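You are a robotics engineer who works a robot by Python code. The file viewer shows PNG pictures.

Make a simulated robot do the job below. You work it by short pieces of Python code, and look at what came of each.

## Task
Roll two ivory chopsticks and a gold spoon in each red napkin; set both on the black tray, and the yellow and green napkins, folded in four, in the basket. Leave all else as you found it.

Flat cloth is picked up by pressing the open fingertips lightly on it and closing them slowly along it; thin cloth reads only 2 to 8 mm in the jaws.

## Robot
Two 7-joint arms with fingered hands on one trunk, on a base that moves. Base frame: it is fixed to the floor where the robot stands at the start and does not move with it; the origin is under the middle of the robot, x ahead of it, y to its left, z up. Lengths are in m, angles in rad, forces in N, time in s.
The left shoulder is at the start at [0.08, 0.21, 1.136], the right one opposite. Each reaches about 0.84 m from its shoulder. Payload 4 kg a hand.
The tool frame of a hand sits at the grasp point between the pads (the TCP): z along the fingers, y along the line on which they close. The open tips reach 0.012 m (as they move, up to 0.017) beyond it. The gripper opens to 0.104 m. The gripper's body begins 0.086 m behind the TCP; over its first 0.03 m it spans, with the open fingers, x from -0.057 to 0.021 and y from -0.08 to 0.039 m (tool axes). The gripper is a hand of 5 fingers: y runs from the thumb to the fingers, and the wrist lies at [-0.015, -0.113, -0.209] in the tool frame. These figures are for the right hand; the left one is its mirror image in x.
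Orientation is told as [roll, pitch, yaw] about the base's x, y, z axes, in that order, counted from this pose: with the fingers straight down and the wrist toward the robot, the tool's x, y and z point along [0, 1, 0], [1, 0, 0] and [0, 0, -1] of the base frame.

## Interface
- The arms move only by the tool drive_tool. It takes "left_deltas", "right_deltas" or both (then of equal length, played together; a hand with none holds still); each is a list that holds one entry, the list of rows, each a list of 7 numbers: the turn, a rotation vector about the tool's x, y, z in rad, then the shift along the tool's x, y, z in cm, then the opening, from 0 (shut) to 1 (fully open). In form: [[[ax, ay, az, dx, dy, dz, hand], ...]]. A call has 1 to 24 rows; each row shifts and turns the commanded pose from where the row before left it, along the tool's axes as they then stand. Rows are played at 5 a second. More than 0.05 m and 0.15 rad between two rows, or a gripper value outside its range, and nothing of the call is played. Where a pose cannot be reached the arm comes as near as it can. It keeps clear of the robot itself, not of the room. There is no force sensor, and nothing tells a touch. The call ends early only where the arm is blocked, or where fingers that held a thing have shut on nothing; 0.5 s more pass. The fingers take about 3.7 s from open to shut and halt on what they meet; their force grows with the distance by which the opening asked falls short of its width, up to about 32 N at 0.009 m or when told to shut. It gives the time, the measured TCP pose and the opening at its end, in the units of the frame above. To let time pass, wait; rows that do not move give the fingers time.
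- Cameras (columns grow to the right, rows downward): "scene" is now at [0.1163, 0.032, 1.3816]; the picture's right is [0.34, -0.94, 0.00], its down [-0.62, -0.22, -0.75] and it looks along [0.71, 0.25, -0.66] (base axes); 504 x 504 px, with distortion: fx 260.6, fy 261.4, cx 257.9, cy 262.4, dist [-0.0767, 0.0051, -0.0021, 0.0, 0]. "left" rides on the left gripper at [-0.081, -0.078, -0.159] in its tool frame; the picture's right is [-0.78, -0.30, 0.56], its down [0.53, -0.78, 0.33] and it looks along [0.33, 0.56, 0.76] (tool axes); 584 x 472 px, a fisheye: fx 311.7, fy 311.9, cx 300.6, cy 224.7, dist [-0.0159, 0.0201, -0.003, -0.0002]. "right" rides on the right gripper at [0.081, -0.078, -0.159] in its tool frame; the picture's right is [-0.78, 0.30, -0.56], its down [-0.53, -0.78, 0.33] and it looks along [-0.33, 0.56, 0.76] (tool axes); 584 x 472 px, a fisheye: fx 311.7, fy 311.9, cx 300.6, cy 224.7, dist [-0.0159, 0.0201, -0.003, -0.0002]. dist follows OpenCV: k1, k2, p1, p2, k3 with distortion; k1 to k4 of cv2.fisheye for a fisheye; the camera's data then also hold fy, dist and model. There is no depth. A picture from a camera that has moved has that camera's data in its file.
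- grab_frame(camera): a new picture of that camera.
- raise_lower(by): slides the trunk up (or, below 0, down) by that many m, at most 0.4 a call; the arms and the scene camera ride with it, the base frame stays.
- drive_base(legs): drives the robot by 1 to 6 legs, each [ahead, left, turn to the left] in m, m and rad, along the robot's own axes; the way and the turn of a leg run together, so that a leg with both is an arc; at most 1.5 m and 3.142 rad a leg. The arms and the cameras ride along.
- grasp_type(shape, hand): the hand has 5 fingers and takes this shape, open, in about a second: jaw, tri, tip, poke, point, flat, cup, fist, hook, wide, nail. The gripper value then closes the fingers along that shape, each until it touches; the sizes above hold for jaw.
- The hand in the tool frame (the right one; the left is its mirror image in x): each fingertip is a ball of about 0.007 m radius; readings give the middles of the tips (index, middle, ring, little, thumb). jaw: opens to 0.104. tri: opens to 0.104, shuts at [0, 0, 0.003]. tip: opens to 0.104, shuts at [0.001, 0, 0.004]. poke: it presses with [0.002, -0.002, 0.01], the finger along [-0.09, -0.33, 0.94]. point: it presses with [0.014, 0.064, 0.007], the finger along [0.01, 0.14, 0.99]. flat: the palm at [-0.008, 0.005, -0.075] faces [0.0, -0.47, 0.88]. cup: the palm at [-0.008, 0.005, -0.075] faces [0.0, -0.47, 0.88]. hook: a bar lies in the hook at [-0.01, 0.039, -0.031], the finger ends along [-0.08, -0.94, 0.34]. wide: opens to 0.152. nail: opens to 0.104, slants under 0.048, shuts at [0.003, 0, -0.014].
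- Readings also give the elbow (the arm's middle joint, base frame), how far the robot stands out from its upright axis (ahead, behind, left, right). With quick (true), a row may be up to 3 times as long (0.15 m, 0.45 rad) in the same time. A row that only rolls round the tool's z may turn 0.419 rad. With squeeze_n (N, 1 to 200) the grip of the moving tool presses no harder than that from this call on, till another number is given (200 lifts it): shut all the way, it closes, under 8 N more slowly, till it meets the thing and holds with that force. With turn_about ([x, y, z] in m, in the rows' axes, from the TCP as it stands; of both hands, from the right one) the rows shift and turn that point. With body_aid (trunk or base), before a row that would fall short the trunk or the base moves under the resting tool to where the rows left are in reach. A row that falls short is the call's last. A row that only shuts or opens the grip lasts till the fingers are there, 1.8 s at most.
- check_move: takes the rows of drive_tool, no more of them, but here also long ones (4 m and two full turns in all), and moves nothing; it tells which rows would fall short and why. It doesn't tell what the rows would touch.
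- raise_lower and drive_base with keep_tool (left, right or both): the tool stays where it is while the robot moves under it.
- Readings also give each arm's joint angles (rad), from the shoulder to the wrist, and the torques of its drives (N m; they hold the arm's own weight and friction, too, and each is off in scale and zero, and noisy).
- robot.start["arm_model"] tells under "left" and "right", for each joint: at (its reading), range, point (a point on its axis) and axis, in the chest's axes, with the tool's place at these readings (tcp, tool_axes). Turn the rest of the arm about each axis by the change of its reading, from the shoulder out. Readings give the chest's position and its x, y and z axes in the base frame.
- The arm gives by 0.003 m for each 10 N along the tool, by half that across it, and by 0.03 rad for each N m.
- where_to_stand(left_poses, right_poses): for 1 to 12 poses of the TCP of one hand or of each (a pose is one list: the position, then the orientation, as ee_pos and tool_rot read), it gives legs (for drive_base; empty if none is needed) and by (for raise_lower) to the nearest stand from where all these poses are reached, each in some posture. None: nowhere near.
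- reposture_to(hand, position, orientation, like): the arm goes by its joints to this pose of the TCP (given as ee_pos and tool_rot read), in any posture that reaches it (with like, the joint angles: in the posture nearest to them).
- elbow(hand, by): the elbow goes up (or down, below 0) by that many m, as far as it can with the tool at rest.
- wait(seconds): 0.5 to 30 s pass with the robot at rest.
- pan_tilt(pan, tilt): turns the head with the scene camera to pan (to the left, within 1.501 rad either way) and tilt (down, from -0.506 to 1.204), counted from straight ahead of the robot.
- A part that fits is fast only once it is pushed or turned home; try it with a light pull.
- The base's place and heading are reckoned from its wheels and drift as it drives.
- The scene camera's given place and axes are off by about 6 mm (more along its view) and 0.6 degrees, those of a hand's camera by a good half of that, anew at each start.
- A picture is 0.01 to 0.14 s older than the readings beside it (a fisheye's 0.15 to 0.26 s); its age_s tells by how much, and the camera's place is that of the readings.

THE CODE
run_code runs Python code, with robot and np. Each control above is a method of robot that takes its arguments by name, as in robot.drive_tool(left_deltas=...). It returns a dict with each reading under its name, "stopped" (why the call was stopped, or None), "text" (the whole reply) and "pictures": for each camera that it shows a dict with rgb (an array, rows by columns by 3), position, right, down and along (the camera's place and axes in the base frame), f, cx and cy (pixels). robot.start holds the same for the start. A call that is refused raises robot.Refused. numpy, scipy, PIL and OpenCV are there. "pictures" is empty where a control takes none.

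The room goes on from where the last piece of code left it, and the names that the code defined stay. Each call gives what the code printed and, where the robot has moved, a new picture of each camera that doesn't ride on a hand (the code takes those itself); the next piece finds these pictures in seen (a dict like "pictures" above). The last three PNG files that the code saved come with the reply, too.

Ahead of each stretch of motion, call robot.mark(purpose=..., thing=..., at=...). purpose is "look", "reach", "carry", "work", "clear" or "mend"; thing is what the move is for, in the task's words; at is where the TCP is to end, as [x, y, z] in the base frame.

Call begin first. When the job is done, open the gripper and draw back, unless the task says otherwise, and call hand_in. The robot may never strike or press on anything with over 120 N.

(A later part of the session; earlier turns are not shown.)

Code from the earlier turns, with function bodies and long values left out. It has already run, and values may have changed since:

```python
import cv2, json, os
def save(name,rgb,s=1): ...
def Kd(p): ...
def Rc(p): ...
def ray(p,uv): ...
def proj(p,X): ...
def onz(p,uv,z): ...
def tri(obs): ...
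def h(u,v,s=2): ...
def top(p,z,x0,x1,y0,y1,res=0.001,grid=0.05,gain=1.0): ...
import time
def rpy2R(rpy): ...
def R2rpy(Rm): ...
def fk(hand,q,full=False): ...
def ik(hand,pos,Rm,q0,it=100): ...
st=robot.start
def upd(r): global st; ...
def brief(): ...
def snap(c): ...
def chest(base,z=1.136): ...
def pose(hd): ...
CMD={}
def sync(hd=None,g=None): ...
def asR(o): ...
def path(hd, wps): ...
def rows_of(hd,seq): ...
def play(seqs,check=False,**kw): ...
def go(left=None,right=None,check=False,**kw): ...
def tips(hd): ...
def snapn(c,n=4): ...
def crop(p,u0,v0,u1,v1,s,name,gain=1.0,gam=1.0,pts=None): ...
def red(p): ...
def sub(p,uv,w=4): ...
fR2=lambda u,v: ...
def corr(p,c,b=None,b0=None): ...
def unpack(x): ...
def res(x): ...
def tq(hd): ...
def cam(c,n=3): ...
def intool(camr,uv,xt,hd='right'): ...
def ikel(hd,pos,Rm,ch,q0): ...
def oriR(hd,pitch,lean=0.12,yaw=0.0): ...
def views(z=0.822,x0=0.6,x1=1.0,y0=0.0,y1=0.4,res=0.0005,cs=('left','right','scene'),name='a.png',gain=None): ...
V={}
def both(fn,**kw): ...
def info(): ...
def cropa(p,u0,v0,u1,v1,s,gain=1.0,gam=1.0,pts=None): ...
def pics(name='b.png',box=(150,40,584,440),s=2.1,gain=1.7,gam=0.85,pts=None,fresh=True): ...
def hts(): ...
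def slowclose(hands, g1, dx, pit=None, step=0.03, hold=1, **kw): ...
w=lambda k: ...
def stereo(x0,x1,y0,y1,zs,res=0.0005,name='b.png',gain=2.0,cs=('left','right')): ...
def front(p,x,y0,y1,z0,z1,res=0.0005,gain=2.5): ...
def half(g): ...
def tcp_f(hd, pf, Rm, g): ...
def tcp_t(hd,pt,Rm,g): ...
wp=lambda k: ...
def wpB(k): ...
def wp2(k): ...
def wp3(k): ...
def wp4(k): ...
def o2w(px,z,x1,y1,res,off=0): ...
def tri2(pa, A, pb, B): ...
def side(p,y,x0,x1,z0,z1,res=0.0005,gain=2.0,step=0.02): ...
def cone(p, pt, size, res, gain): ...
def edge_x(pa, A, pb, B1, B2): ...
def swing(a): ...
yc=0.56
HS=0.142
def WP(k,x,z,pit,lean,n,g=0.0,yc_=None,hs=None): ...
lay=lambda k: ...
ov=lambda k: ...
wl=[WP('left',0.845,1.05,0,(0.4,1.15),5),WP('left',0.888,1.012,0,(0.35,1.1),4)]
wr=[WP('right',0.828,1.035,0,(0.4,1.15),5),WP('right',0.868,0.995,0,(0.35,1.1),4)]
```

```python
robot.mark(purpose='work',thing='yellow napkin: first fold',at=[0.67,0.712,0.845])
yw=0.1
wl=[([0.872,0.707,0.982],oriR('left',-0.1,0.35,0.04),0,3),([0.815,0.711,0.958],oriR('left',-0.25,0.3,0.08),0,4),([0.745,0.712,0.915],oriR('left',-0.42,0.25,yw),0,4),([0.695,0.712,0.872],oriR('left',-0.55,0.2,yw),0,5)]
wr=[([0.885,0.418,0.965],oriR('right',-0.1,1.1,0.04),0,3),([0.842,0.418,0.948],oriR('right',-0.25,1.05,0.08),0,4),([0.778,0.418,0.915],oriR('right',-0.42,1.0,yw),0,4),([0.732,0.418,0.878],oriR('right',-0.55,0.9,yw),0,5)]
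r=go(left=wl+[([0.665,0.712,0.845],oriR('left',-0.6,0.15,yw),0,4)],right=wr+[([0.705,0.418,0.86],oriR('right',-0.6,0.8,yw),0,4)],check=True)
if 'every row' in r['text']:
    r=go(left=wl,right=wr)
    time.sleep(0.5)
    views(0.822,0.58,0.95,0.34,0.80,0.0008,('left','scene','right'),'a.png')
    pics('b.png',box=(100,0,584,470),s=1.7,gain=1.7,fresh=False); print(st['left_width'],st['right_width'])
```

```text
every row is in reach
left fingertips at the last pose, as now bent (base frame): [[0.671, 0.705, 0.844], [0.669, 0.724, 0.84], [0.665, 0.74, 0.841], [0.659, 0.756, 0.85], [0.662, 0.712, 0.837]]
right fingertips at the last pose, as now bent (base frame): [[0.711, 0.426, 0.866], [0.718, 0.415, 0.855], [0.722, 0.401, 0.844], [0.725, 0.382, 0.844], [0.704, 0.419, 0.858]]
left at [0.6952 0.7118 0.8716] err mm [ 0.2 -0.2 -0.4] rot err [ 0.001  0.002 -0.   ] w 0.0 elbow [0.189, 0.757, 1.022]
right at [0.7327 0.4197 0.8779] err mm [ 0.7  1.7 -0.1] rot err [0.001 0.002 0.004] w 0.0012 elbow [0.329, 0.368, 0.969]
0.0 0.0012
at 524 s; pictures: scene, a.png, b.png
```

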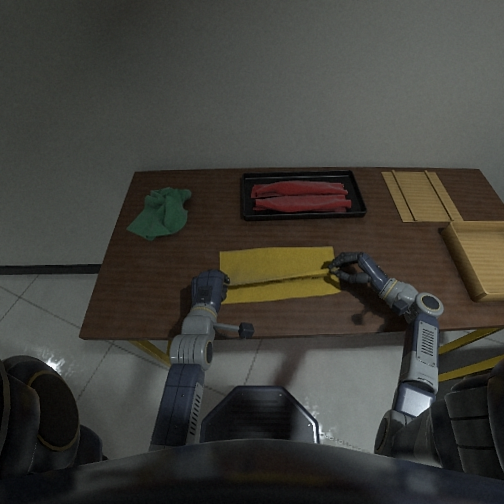

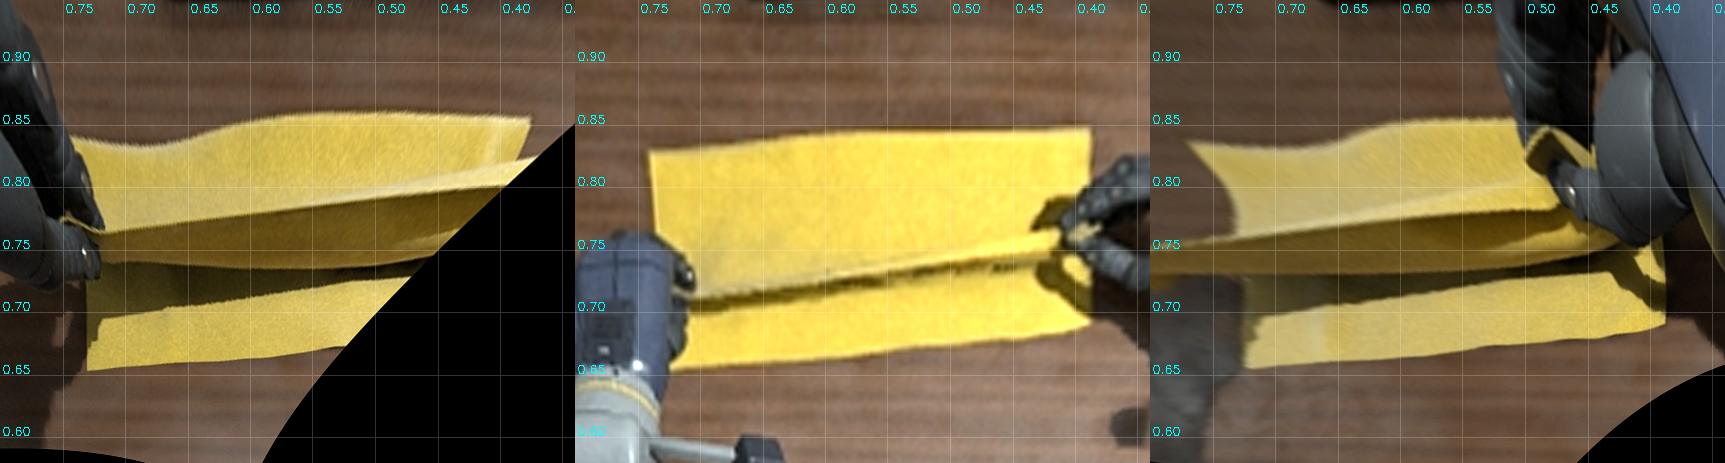

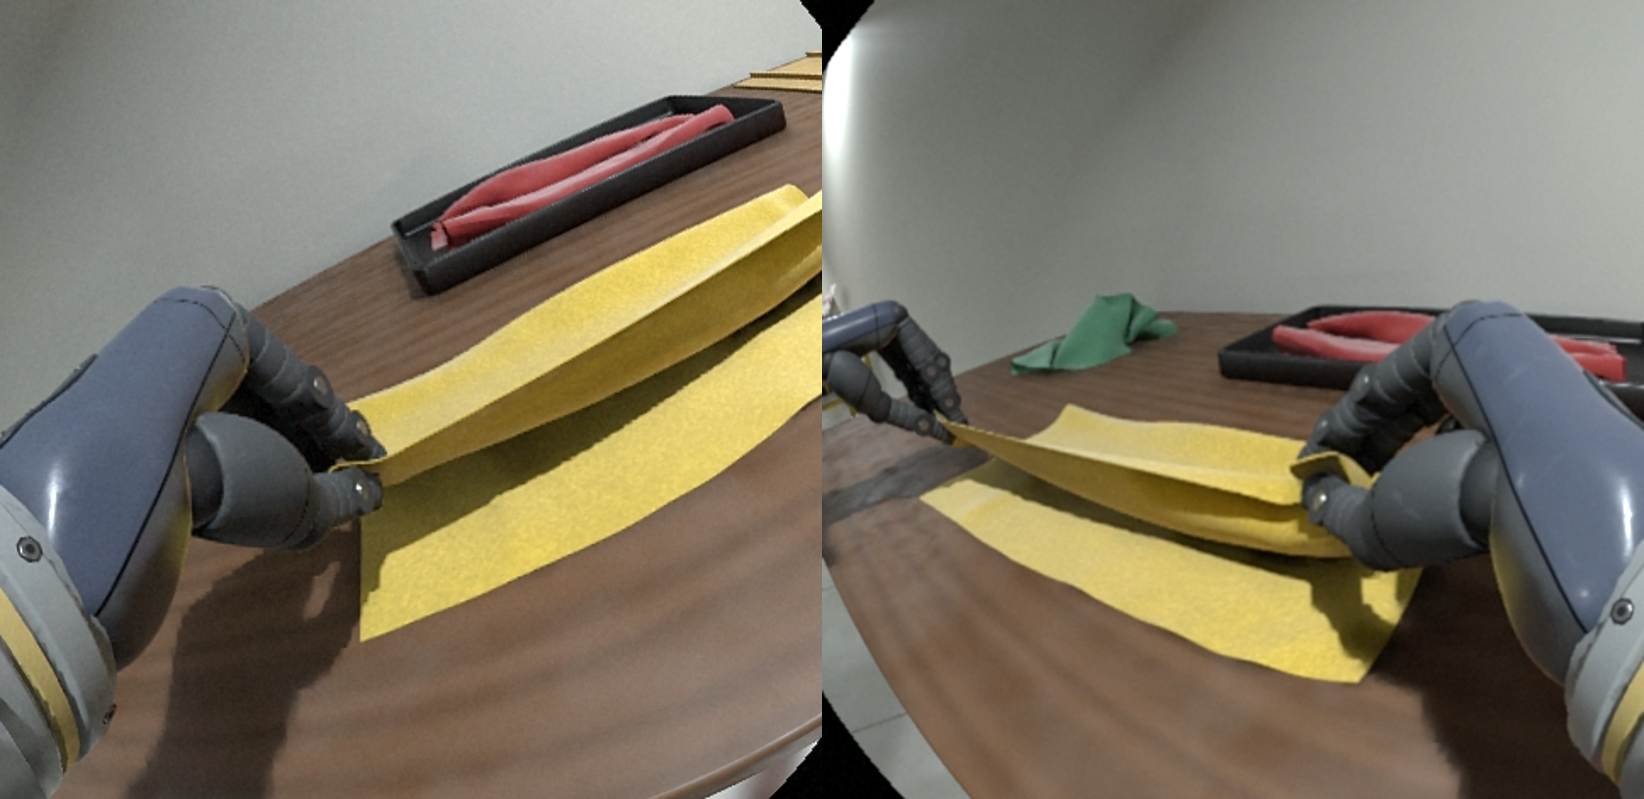

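```python
wl=[([0.671,0.714,0.847],oriR('left',-0.6,0.15,yw),0,4),([0.667,0.715,0.843],oriR('left',-0.6,0.15,yw),0.0,2)]
wr=[([0.703,0.417,0.860],oriR('right',-0.6,0.9,yw),0,4),([0.694,0.414,0.856],oriR('right',-0.6,0.9,yw),0.0,2)]
r=go(left=wl,right=wr)
wl=[([0.664,0.716,0.846],None,0.14,2),([0.659,0.717,0.85],None,0.24,3)]
wr=[([0.691,0.413,0.857],None,0.14,2),([0.686,0.411,0.858],None,0.26,3)]
r=go(left=wl,right=wr)
time.sleep(0.5)
views(0.822,0.58,0.95,0.34,0.80,0.0008,('left','scene','right'),'a.png')
pics('b.png',box=(150,100,584,470),s=1.9,gain=1.9,fresh=False); hts()
```

```text
left at [0.6679 0.7142 0.8429] err mm [ 0.9 -0.8 -0.1] rot err [-0.004 -0.    -0.004] w 0.0 elbow [0.175, 0.825, 1.021]
right at [0.6948 0.4163 0.8555] err mm [ 0.8  2.3 -0.5] rot err [-0.003  0.001  0.003] w 0.0012 elbow [0.331, 0.417, 0.966]
left at [0.6602 0.7177 0.8498] err mm [ 1.2  0.7 -0.2] rot err [-0.003  0.001 -0.001] w 0.024 elbow [0.166, 0.825, 1.028]
right at [0.6869 0.4107 0.8578] err mm [ 0.9 -0.3 -0.2] rot err [-0.004  0.003  0.   ] w 0.0255 elbow [0.332, 0.424, 0.966]
left pitch -0.599 tip z [0.8589 0.8561 0.8585 0.8361] x [0.6786 0.6781 0.6763 0.6448]
right pitch -0.597 tip z [0.8706 0.8607 0.8513 0.8452] x [0.7011 0.7103 0.7179 0.6702]
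tilt [0.0009, -0.0004, 1.0]
at 529 s; pictures: scene, a.png, b.png
```

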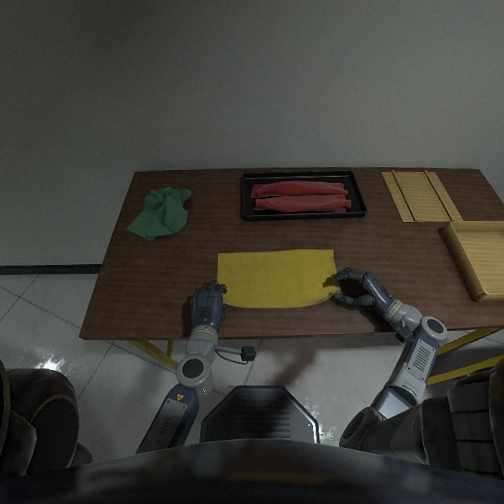

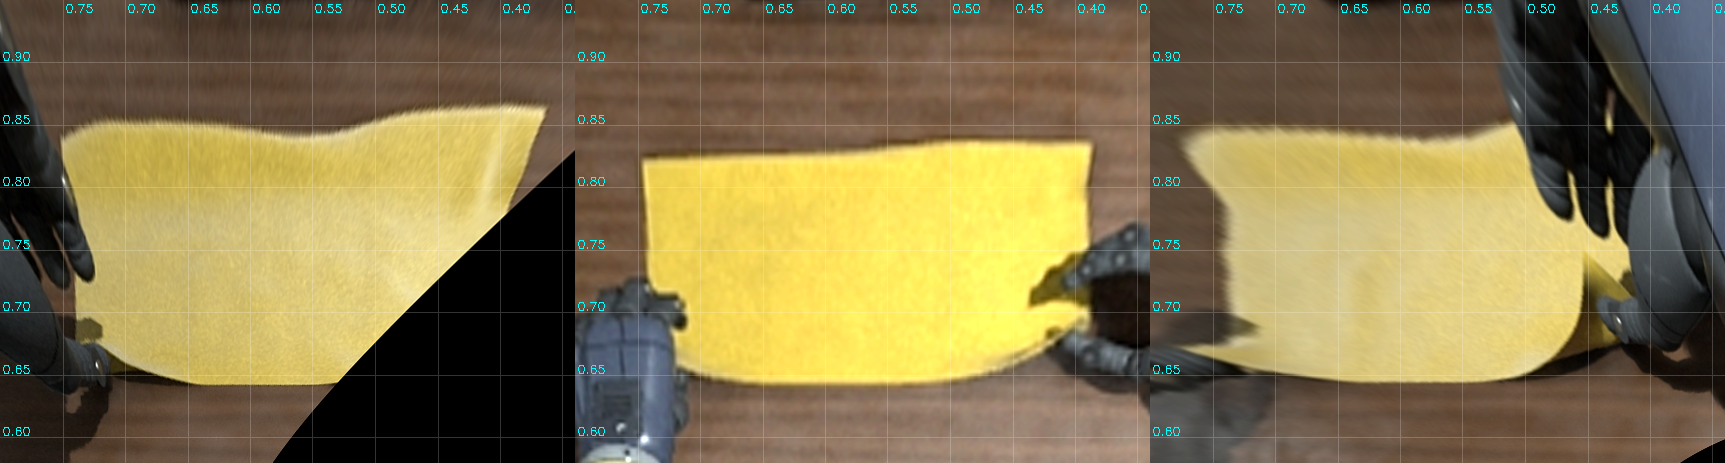

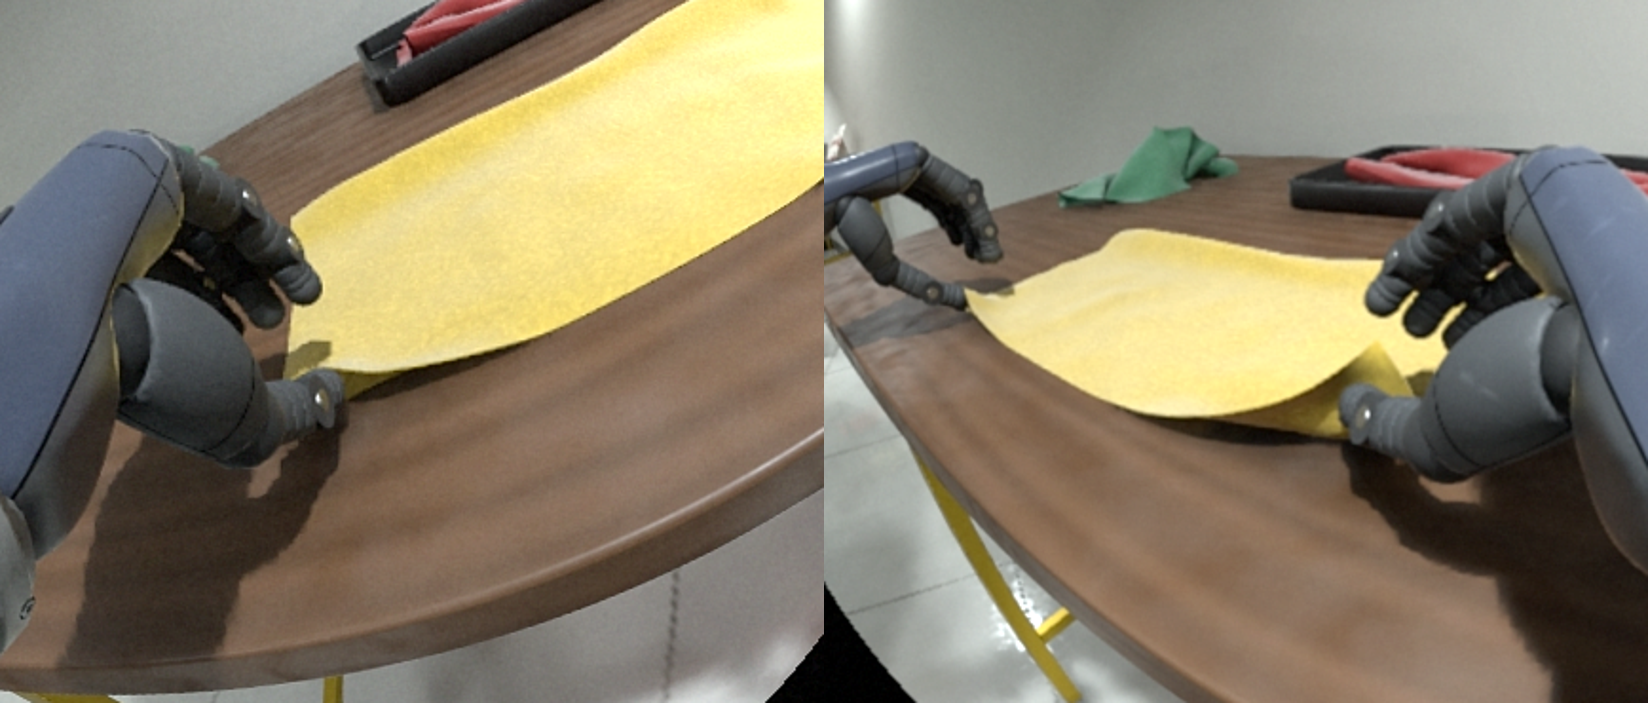

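```python
robot.mark(purpose='clear',thing='yellow napkin',at=[0.66,0.76,0.93])
wl=[([0.642,0.724,0.852],None,0.30,3),([0.635,0.735,0.875],oriR('left',-0.5,0.15,0.05),0.34,3),([0.67,0.75,0.93],oriR('left',-0.25,0.15,-0.2),0.4,5)]
wr=[([0.655,0.398,0.858],None,0.30,4),([0.645,0.385,0.88],oriR('right',-0.5,0.8,0.1),0.34,3),([0.68,0.38,0.93],oriR('right',-0.25,0.4,0.3),0.4,4)]
r=go(left=wl,right=wr)
time.sleep(0.3)
views(0.822,0.58,0.95,0.34,0.80,0.0008,('left','scene','right'),'a.png')
pics('b.png',box=(100,0,584,470),s=1.7,gain=1.5,fresh=False)
```

```text
Traceback (most recent call last):
  File "code164", line 4, in <module>
    r=go(left=wl,right=wr)
  File "code8", line 51, in go
    return play(seqs,check,**kw)
  File "code8", line 37, in play
    if not check: assert np.linalg.norm(a[:,:3],axis=1).max()<0.15 and np.linalg.norm(a[:,3:6],axis=1).max()<5.0,(k,np.linalg.norm(a[:,:3],axis=1).max(),np.linalg.norm(a[:,3:6],axis=1).max())
                         ^^^^^^^^^^^^^^^^^^^^^^^^^^^^^^^^^^^^^^^^^^^^^^^^^^^^^^^^^^^^^^^^^^^^^^^^^^^^^^^^^^^^^^^
AssertionError: ('right', np.float64(0.15109181457692766), np.float64(2.05769798964745))
at 529 s; pictures: none, as the robot has not moved
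```

```python
wl=[([0.642,0.724,0.852],None,0.30,3),([0.635,0.735,0.875],oriR('left',-0.5,0.15,0.05),0.34,3),([0.66,0.74,0.94],oriR('left',-0.25,0.15,-0.35),0.45,7)]
wr=[([0.655,0.398,0.858],None,0.30,4),([0.648,0.385,0.88],oriR('right',-0.5,0.8,0.1),0.34,3),([0.70,0.385,0.94],oriR('right',-0.25,0.4,0.35),0.45,6)]
r=go(left=wl,right=wr)
time.sleep(0.3)
views(0.822,0.58,0.95,0.34,0.80,0.0008,('left','scene','right'),'a.png')
pics('b.png',box=(100,0,584,470),s=1.7,gain=1.3,gam=1.0,fresh=False)
```

```text
left at [0.6604 0.7405 0.9395] err mm [ 0.4  0.5 -0.5] rot err [-0.002 -0.    -0.001] w 0.0453 elbow [0.288, 1.008, 1.032]
right at [0.7009 0.3856 0.9406] err mm [0.9 0.6 0.6] rot err [-0.002 -0.001  0.001] w 0.0453 elbow [0.344, 0.37, 0.968]
at 532 s; pictures: scene, a.png, b.png
```

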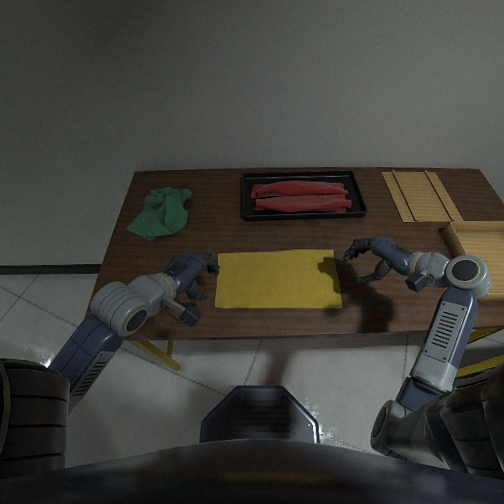

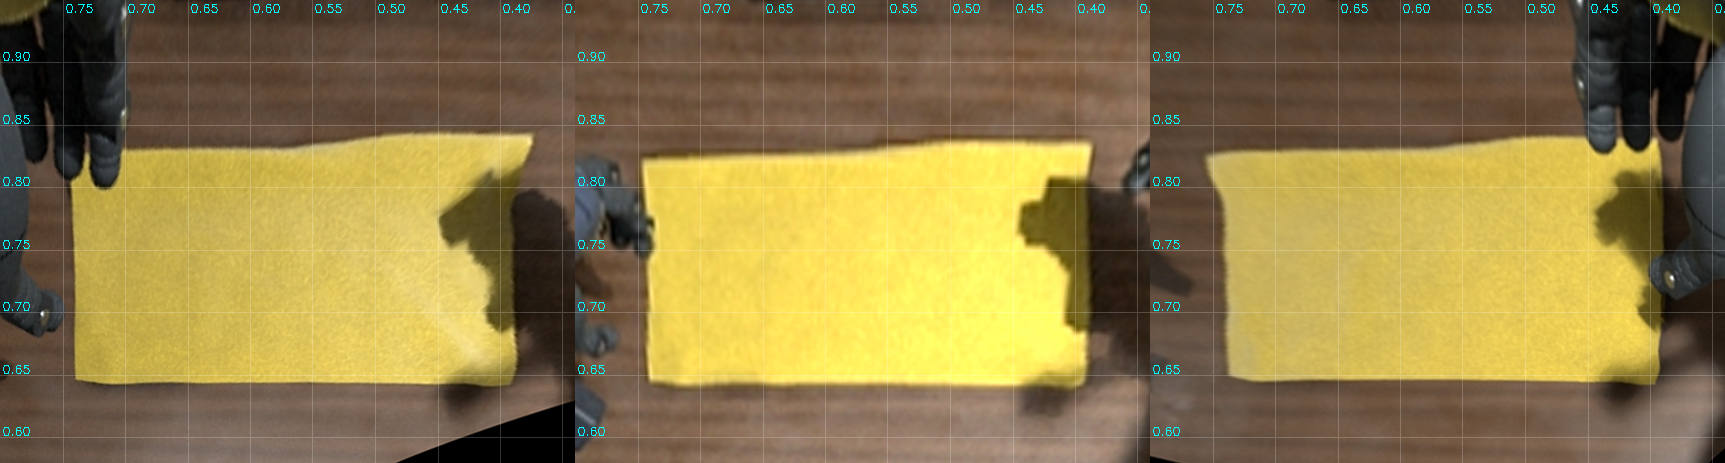

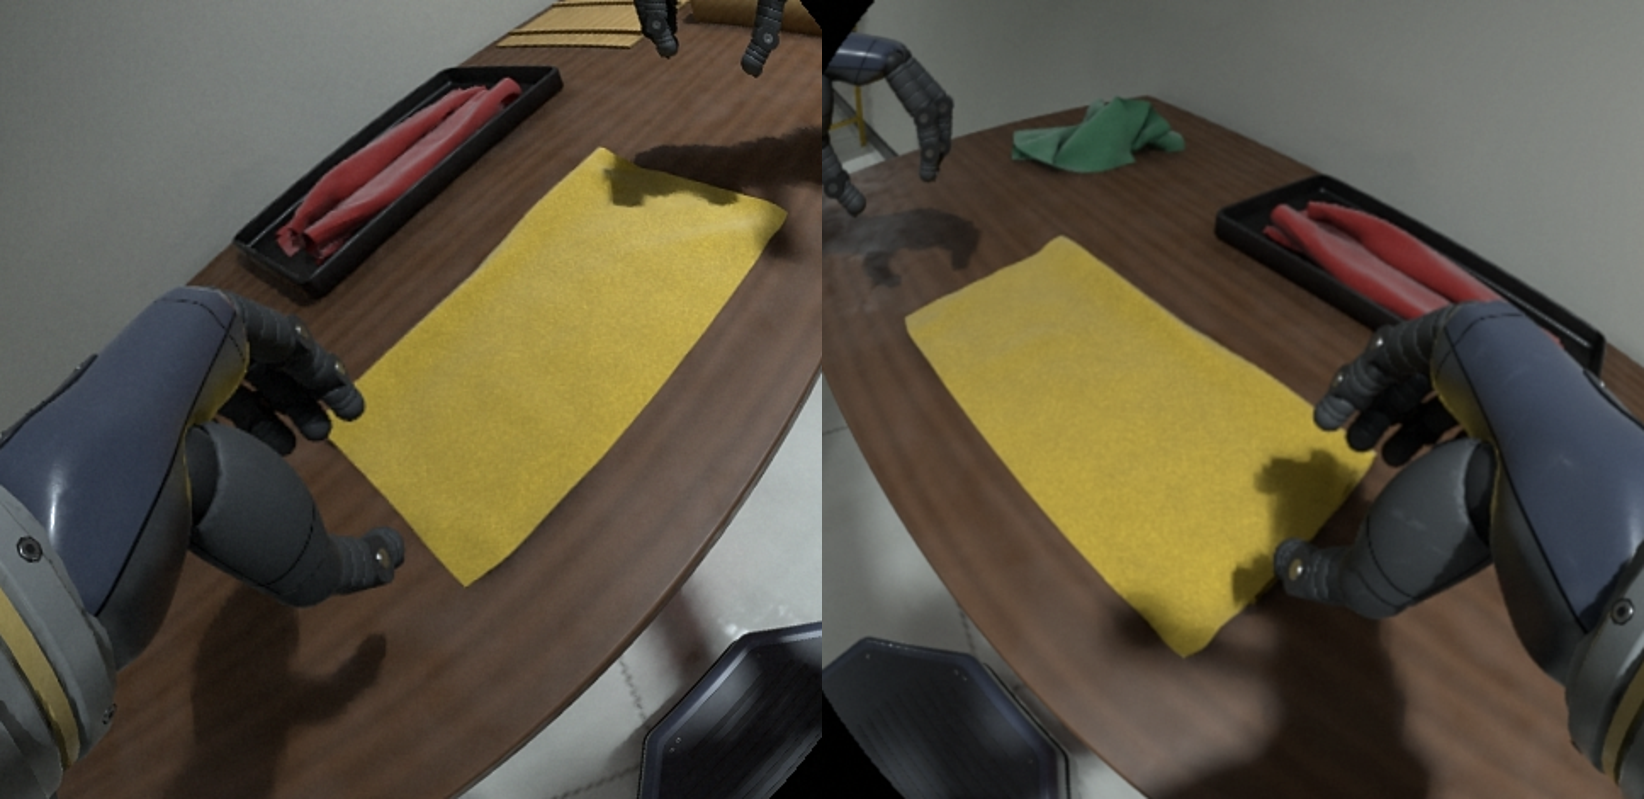

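```python
robot.mark(purpose='work',thing='yellow napkin: even the layers of the first fold',at=[0.80,0.435,0.835])
g=0.45
Rl=oriR('left',0.22,0.05,0); Rr=oriR('right',0.22,0.05,0)
fl=np.array([0.785,0.697,0.829]); fr=np.array([0.775,0.433,0.829])
wl=[(tcp_f('left',fl+[-0.005,0.005,0.03],Rl,g),Rl,g,8),(tcp_f('left',fl,Rl,g),Rl,g,4)]
wr=[(tcp_f('right',fr+[-0.005,-0.005,0.03],Rr,g),Rr,g,8),(tcp_f('right',fr,Rr,g),Rr,g,4)]
r=go(left=wl,right=wr); hts(); info()
r=go(left=[(tcp_f('left',fl+[0.004,0,0],Rl,g),Rl,g,5)],right=[(tcp_f('right',fr+[0.022,0,0],Rr,g),Rr,g,5)]); hts()
views(0.822,0.58,0.95,0.34,0.80,0.0008,('left','scene','right'),'a.png')
```

```text
left at [0.7576 0.6947 0.8395] err mm [ 1.4 -0.  -0.2] rot err [ 0.001 -0.002 -0.002] w 0.0453 elbow [0.397, 0.69, 1.004]
right at [0.7474 0.4355 0.8394] err mm [ 1.2  0.2 -0.3] rot err [ 0.001 -0.004  0.002] w 0.0453 elbow [0.402, 0.332, 0.981]
left pitch 0.218 tip z [0.8295 0.8288 0.8311 0.8429] x [0.7859 0.7859 0.7871 0.7268]
right pitch 0.216 tip z [0.8295 0.8288 0.8313 0.8431] x [0.7755 0.7754 0.7782 0.7165]
tilt [0.002, -0.0007, 1.0]
left tq [-0.3   8.26 -1.96  4.59  0.32  0.44  0.11] tips [[29.8, 3.9], [29.9, 3.8], [30.6, 0.5], [-30.8, 3.3]]
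right tq [-0.22  5.53  0.17  5.03 -0.2   0.73  0.28] tips [[29.6, 3.9], [29.6, 3.8], [31.8, -0.1], [-31.0, 3.0]]
tilt [0.002, -0.0007, 1.0] t 535.3
left at [0.7613 0.6953 0.8394] err mm [ 1.1  0.6 -0.3] rot err [ 0.001 -0.002 -0.002] w 0.0465 elbow [0.401, 0.689, 1.006]
right at [0.7691 0.4357 0.8394] err mm [ 0.9  0.4 -0.3] rot err [ 0.001 -0.004 -0.   ] w 0.0459 elbow [0.425, 0.318, 0.991]
left pitch 0.218 tip z [0.8294 0.8287 0.831  0.8428] x [0.7896 0.7896 0.7908 0.7305]
right pitch 0.216 tip z [0.8295 0.8288 0.8313 0.8431] x [0.7972 0.7971 0.7999 0.7382]
tilt [0.002, -0.0007, 1.0]
at 537 s; pictures: scene, a.png
```

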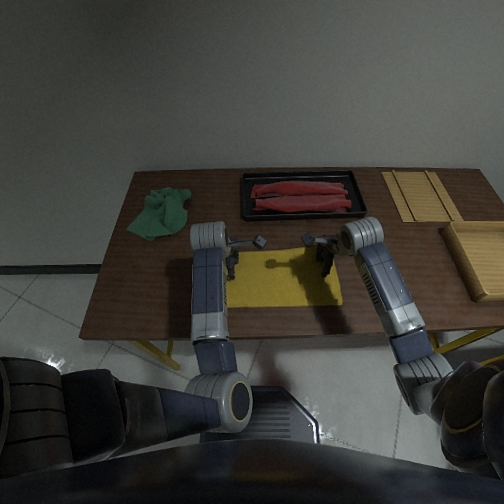

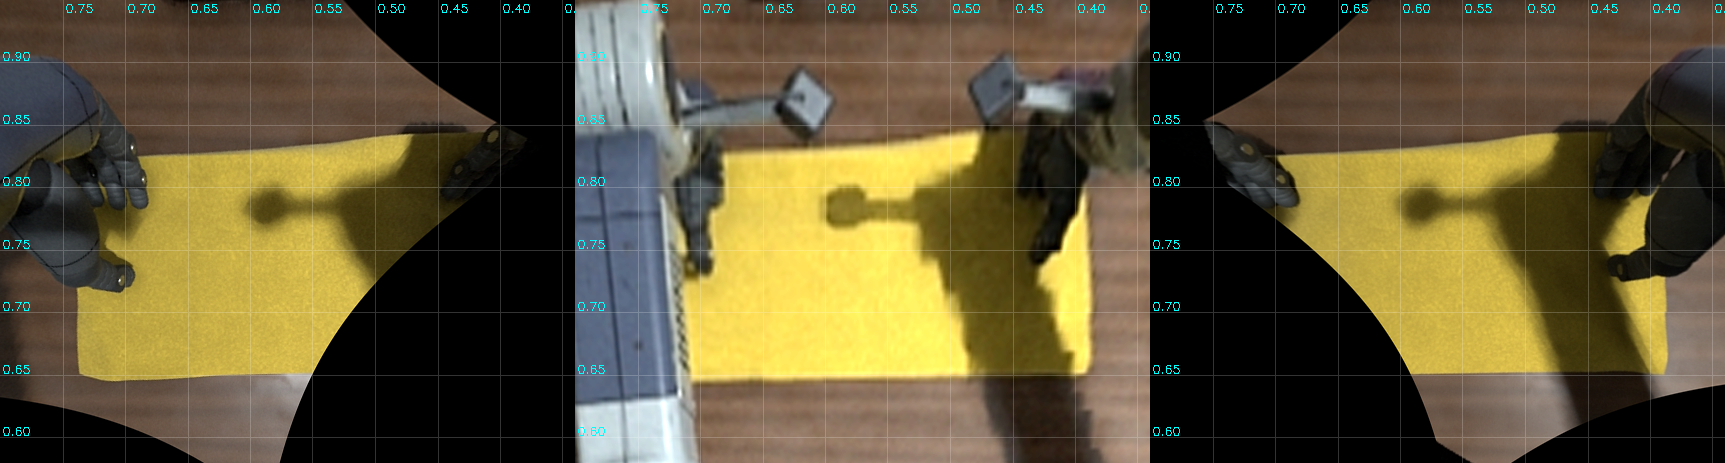

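```python
def bounds(p,z,ys,x0=0.60,x1=0.92,col='y'):
    out=[]
    for y in ys:
        xs=np.arange(x0,x1,0.0005); uv=proj(p,np.c_[xs,np.full(len(xs),y),np.full(len(xs),z)]).astype(np.float32)
        a=cv2.remap(p['rgb'],uv[None,:,0],uv[None,:,1],cv2.INTER_LINEAR)[0].astype(float)
        m=((a[:,1]-a[:,2])/(a[:,1]+a[:,2]+4)>0.33) if col=='y' else ((a[:,1]-a[:,0])/(a[:,1]+a[:,0]+4)>0.08)
        i=np.where(m)[0]; out.append((y,round(xs[i[0]],4),round(xs[i[-1]],4)) if len(i) else (y,None,None))
    return [tuple(None if v is None else float(v) for v in o) for o in out]
ys=[0.40,0.46,0.50,0.55,0.60,0.65,0.72]
for c in V: print(c,bounds(V[c],0.822,ys))
r=go(left=[(tcp_f('left',fl+[0.004,0,-0.0012],Rl,g),Rl,g,2),(tcp_f('left',fl+[0.008,0,-0.0012],Rl,g),Rl,g,5)],right=[(tcp_f('right',fr+[0.022,0,-0.0015],Rr,g),Rr,g,2),(tcp_f('right',fr+[0.046,0,-0.0015],Rr,g),Rr,g,5)]); hts()
views(0.822,0.58,0.95,0.34,0.80,0.0008,('left','scene','right'),'a.png')
for c in V: print(c,bounds(V[c],0.822,ys))
```

```text
left [(0.4, 0.835, 0.847), (0.46, 0.762, 0.844), (0.5, 0.7235, 0.8385), (0.55, 0.6525, 0.8285), (0.6, 0.652, 0.827), (0.65, 0.649, 0.825), (0.72, 0.648, 0.7995)]
right [(0.4, 0.6525, 0.851), (0.46, 0.652, 0.845), (0.5, 0.6535, 0.84), (0.55, 0.6525, 0.8315), (0.6, 0.666, 0.8285), (0.65, 0.7315, 0.8255), (0.72, None, None)]
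scene [(0.4, 0.6545, 0.8225), (0.46, 0.6485, 0.846), (0.5, 0.6525, 0.836), (0.55, 0.6525, 0.828), (0.6, 0.6505, 0.826), (0.65, 0.6505, 0.824), (0.72, None, None)]
left at [0.7654 0.6949 0.8393] err mm [1.2 0.2 0.8] rot err [ 0.001 -0.004 -0.002] w 0.0459 elbow [0.405, 0.683, 1.01]
right at [0.7936 0.4351 0.839 ] err mm [ 1.4 -0.2  0.8] rot err [ 0.001 -0.005 -0.   ] w 0.0459 elbow [0.449, 0.311, 1.001]
left pitch 0.216 tip z [0.8294 0.8287 0.8309 0.8427] x [0.7937 0.7937 0.7949 0.7346]
right pitch 0.215 tip z [0.8291 0.8286 0.8309 0.8427] x [0.8223 0.8223 0.8244 0.7627]
tilt [0.0016, -0.0007, 1.0]
left [(0.4, 0.8125, 0.8155), (0.46, 0.766, 0.8645), (0.5, 0.727, 0.857), (0.55, 0.668, 0.844), (0.6, 0.663, 0.838), (0.65, 0.656, 0.832), (0.72, 0.653, 0.7885)]
right [(0.4, 0.6805, 0.874), (0.46, 0.6745, 0.868), (0.5, 0.673, 0.8595), (0.55, 0.669, 0.847), (0.6, 0.6925, 0.84), (0.65, 0.757, 0.8335), (0.72, None, None)]
scene [(0.4, 0.675, 0.825), (0.46, 0.6695, 0.8695), (0.5, 0.672, 0.8565), (0.55, 0.6665, 0.8445), (0.6, 0.662, 0.838), (0.65, 0.6585, 0.8315), (0.72, None, None)]
at 539 s; pictures: scene, a.png
```

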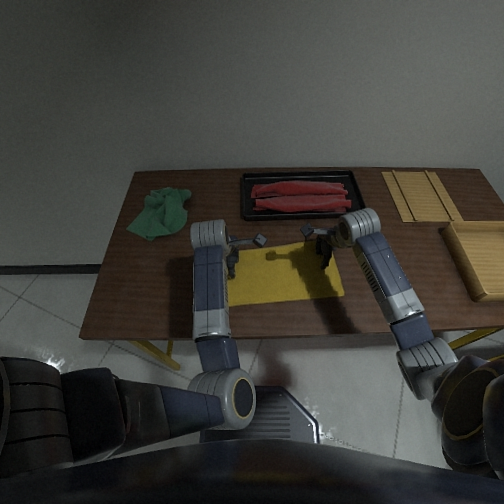

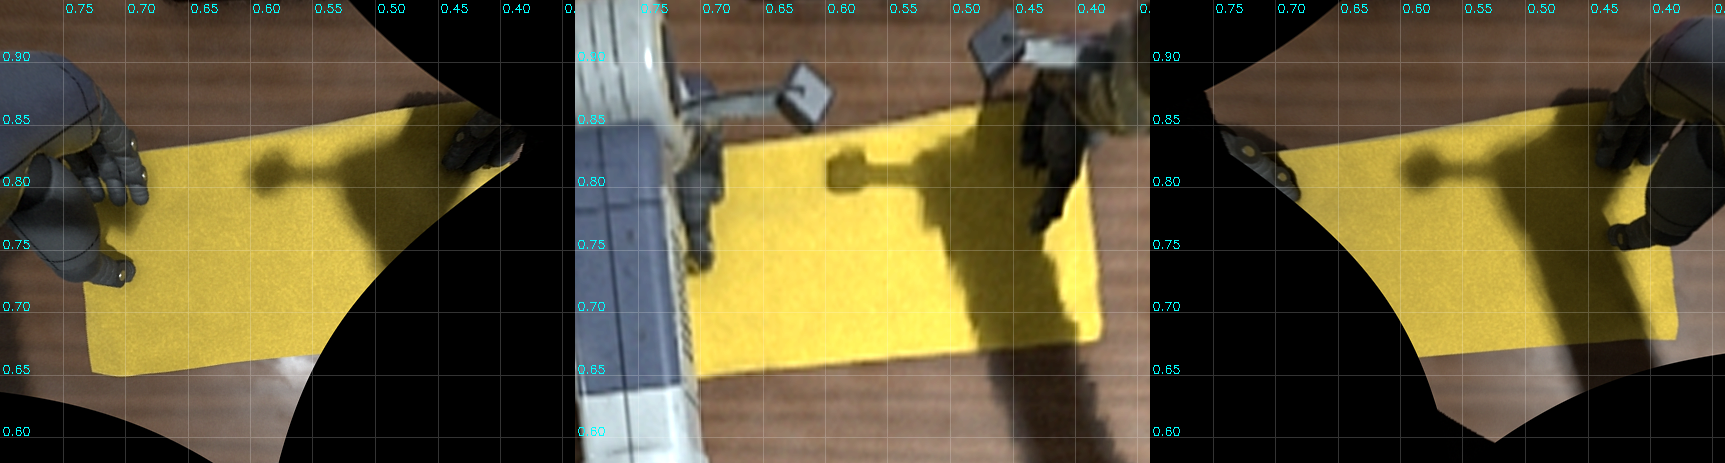

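```python
yawS=0.08; u=np.array([np.cos(yawS),np.sin(yawS),0]); mid0=np.array([0.666,0.5535,0.829])
pN=mid0+u*0.046; pF=mid0+u*0.152
RN=oriR('left',-0.01,0.0,-np.pi/2+yawS); RF=oriR('right',-0.01,0.05,np.pi/2+yawS)
gM=0.58
cl=CMD['left'][0]; cr=CMD['right'][0]
wl=[(cl+[-0.003,0,0.03],oriR('left',0.18,0.05,-0.1),0.48,3),(pN+[0.01,0.07,0.06],oriR('left',0.05,0.03,-0.95),0.55,8),(pN+[0,0.005,0.035],RN,gM,7)]
wr=[(cr+[0,0,0.03],oriR('right',0.18,0.05,0.1),0.48,3),(pF+[0.0,-0.06,0.06],oriR('right',0.05,0.05,1.05),0.55,8),(pF+[0,-0.005,0.035],RF,gM,7)]
r=go(left=wl+[(pN,RN,gM,4)],right=wr+[(pF,RF,gM,4)],check=True); print(pN,pF); brief()
```

```text
every row is in reach
left fingertips at the last pose, as now bent (base frame): [[0.709, 0.527, 0.825], [0.726, 0.528, 0.825], [0.743, 0.529, 0.829], [0.758, 0.529, 0.841], [0.71, 0.588, 0.825]]
right fingertips at the last pose, as now bent (base frame): [[0.811, 0.597, 0.825], [0.826, 0.597, 0.824], [0.844, 0.599, 0.827], [0.859, 0.603, 0.838], [0.821, 0.535, 0.825]]
[0.7119 0.5572 0.829 ] [0.8175 0.5656 0.829 ]
left [0.7654, 0.6949, 0.8393] [-0.049, 0.216, -0.002] w 0.0459 q [-1.086, 0.572, 1.171, 1.484, -0.445, -1.283, -0.082] elb [0.405, 0.683, 1.01]
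right [0.7936, 0.4351, 0.839] [0.051, 0.215, 0.0] w 0.0459 q [0.648, 0.529, -0.965, 1.429, 0.337, -1.309, 0.342] elb [0.449, 0.311, 1.001]
base [0.2697, 0.6156, -0.001] chest [0.2702, 0.6196, 1.2659] t 538.7
at 539 s; pictures: scene
```

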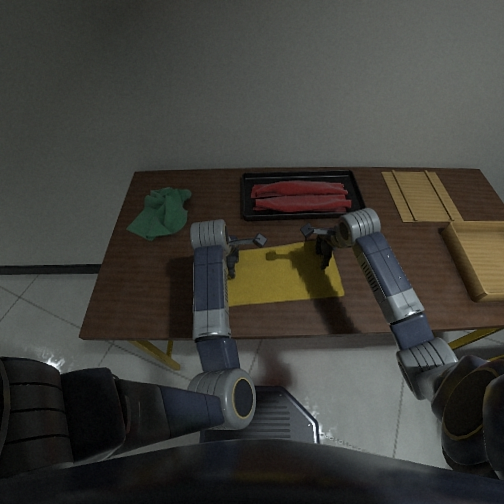

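```python
robot.mark(purpose='reach',thing='yellow napkin: middle line for the second fold',at=[0.712,0.557,0.829])
r=go(left=wl,right=wr)
views(0.822,0.58,0.95,0.34,0.80,0.0008,('left','scene','right'),'a.png')
pics('b.png',box=(100,0,584,470),s=1.7,gain=1.5,gam=1.0,fresh=False); brief()
```

```text
left at [0.7132 0.5626 0.8637] err mm [ 1.3  0.4 -0.3] rot err [-0.004  0.003 -0.   ] w 0.0597 elbow [0.424, 0.697, 1.007]
right at [0.819  0.5609 0.8633] err mm [ 1.5  0.3 -0.7] rot err [-0.003  0.001  0.   ] w 0.0597 elbow [0.571, 0.338, 1.079]
left [0.7132, 0.5626, 0.8637] [-0.003, -0.014, -1.491] w 0.0597 q [-0.953, 0.572, 0.885, 1.361, 0.213, -1.599, -1.342] elb [0.424, 0.697, 1.007]
right [0.819, 0.5609, 0.8633] [0.051, -0.007, 1.651] w 0.0597 q [0.241, 0.942, -0.906, 0.773, 1.342, -1.395, -1.382] elb [0.571, 0.338, 1.079]
base [0.2698, 0.6156, -0.001] chest [0.2718, 0.6197, 1.2656] t 542.7
at 543 s; pictures: scene, a.png, b.png
```

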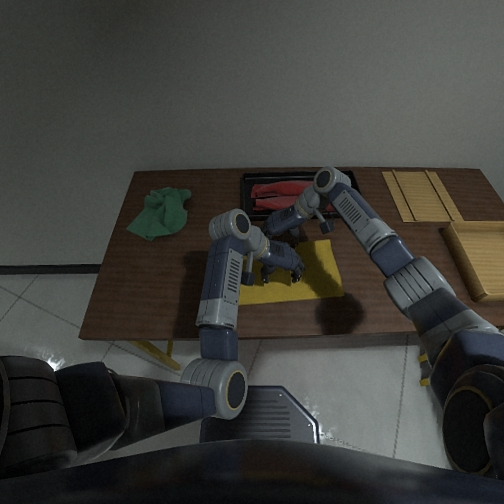

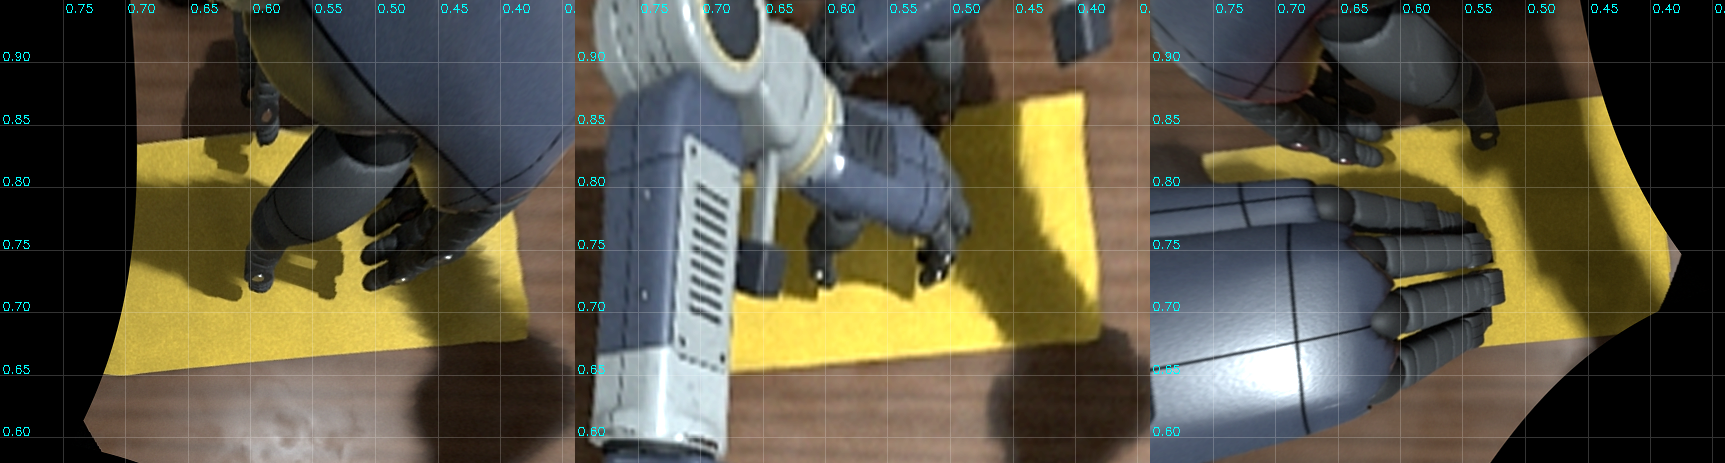

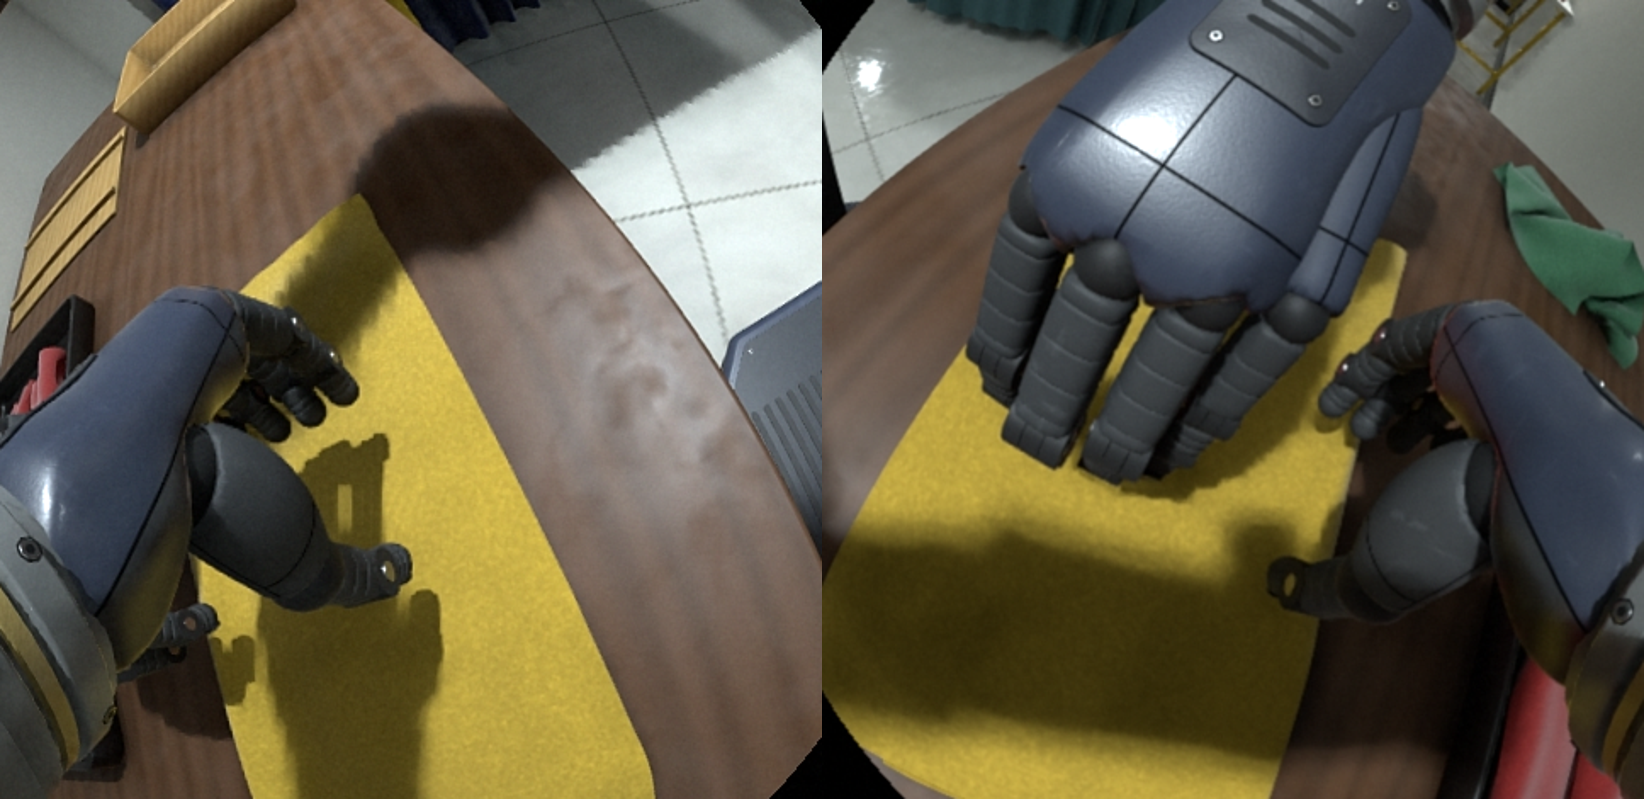

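```python
r=go(left=[(pN+[0,0,0.008],RN,gM,3),(pN,RN,gM,2)],right=[(pF+[0,0,0.008],RF,gM,3),(pF,RF,gM,2)]); hts()
r=slowclose(['left','right'],0.14,[0,0,0],step=0.04,squeeze_n=8); hts(); info()
views(0.822,0.58,0.95,0.34,0.80,0.0008,('left','scene','right'),'a.png')
pics('b.png',box=(100,100,584,470),s=1.7,gain=1.8,gam=0.9,fresh=False)
```

```text
left at [0.7129 0.5572 0.8326] err mm [1.  0.  3.6] rot err [-0.001 -0.007  0.002] w 0.06 elbow [0.419, 0.703, 1.003]
right at [0.8187 0.5664 0.8325] err mm [1.2 0.8 3.5] rot err [ 0.    -0.003 -0.002] w 0.06 elbow [0.572, 0.348, 1.078]
left pitch -0.012 tip z [0.8288 0.829  0.8341 0.8288] x [0.7095 0.7269 0.7439 0.7097]
right pitch -0.01 tip z [0.8289 0.8288 0.8308 0.8293] x [0.81   0.8269 0.8429 0.8207]
tilt [0.0011, -0.0005, 1.0]
left at [0.7135 0.5566 0.8318] err mm [ 1.6 -0.6  2.8] rot err [-0.009 -0.006  0.002] w 0.0162 elbow [0.419, 0.704, 1.003]
right at [0.8192 0.5671 0.8312] err mm [1.7 1.5 2.2] rot err [ 0.002 -0.003 -0.002] w 0.018 elbow [0.572, 0.348, 1.077]
left pitch -0.019 tip z [0.8292 0.8297 0.8319 0.8325] x [0.7089 0.726  0.7422 0.7126]
right pitch -0.012 tip z [0.8296 0.8279 0.8307 0.8309] x [0.8124 0.8288 0.8464 0.8184]
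tilt [0.0019, -0.0004, 1.0]
left tq [-0.17  8.47 -0.97  3.32  0.36 -0.1   0.09] tips [[12.1, 2.8], [15.1, 2.4], [11.9, 0.3], [-5.9, -0.8]]
right tq [ 0.77 10.71  0.3   2.54 -0.14  0.19  0.18] tips [[10.6, 2.0], [17.0, 3.0], [13.1, -0.7], [-7.1, 0.3]]
tilt [0.0019, -0.0004, 1.0] t 547.8
at 548 s; pictures: scene, a.png, b.png
```

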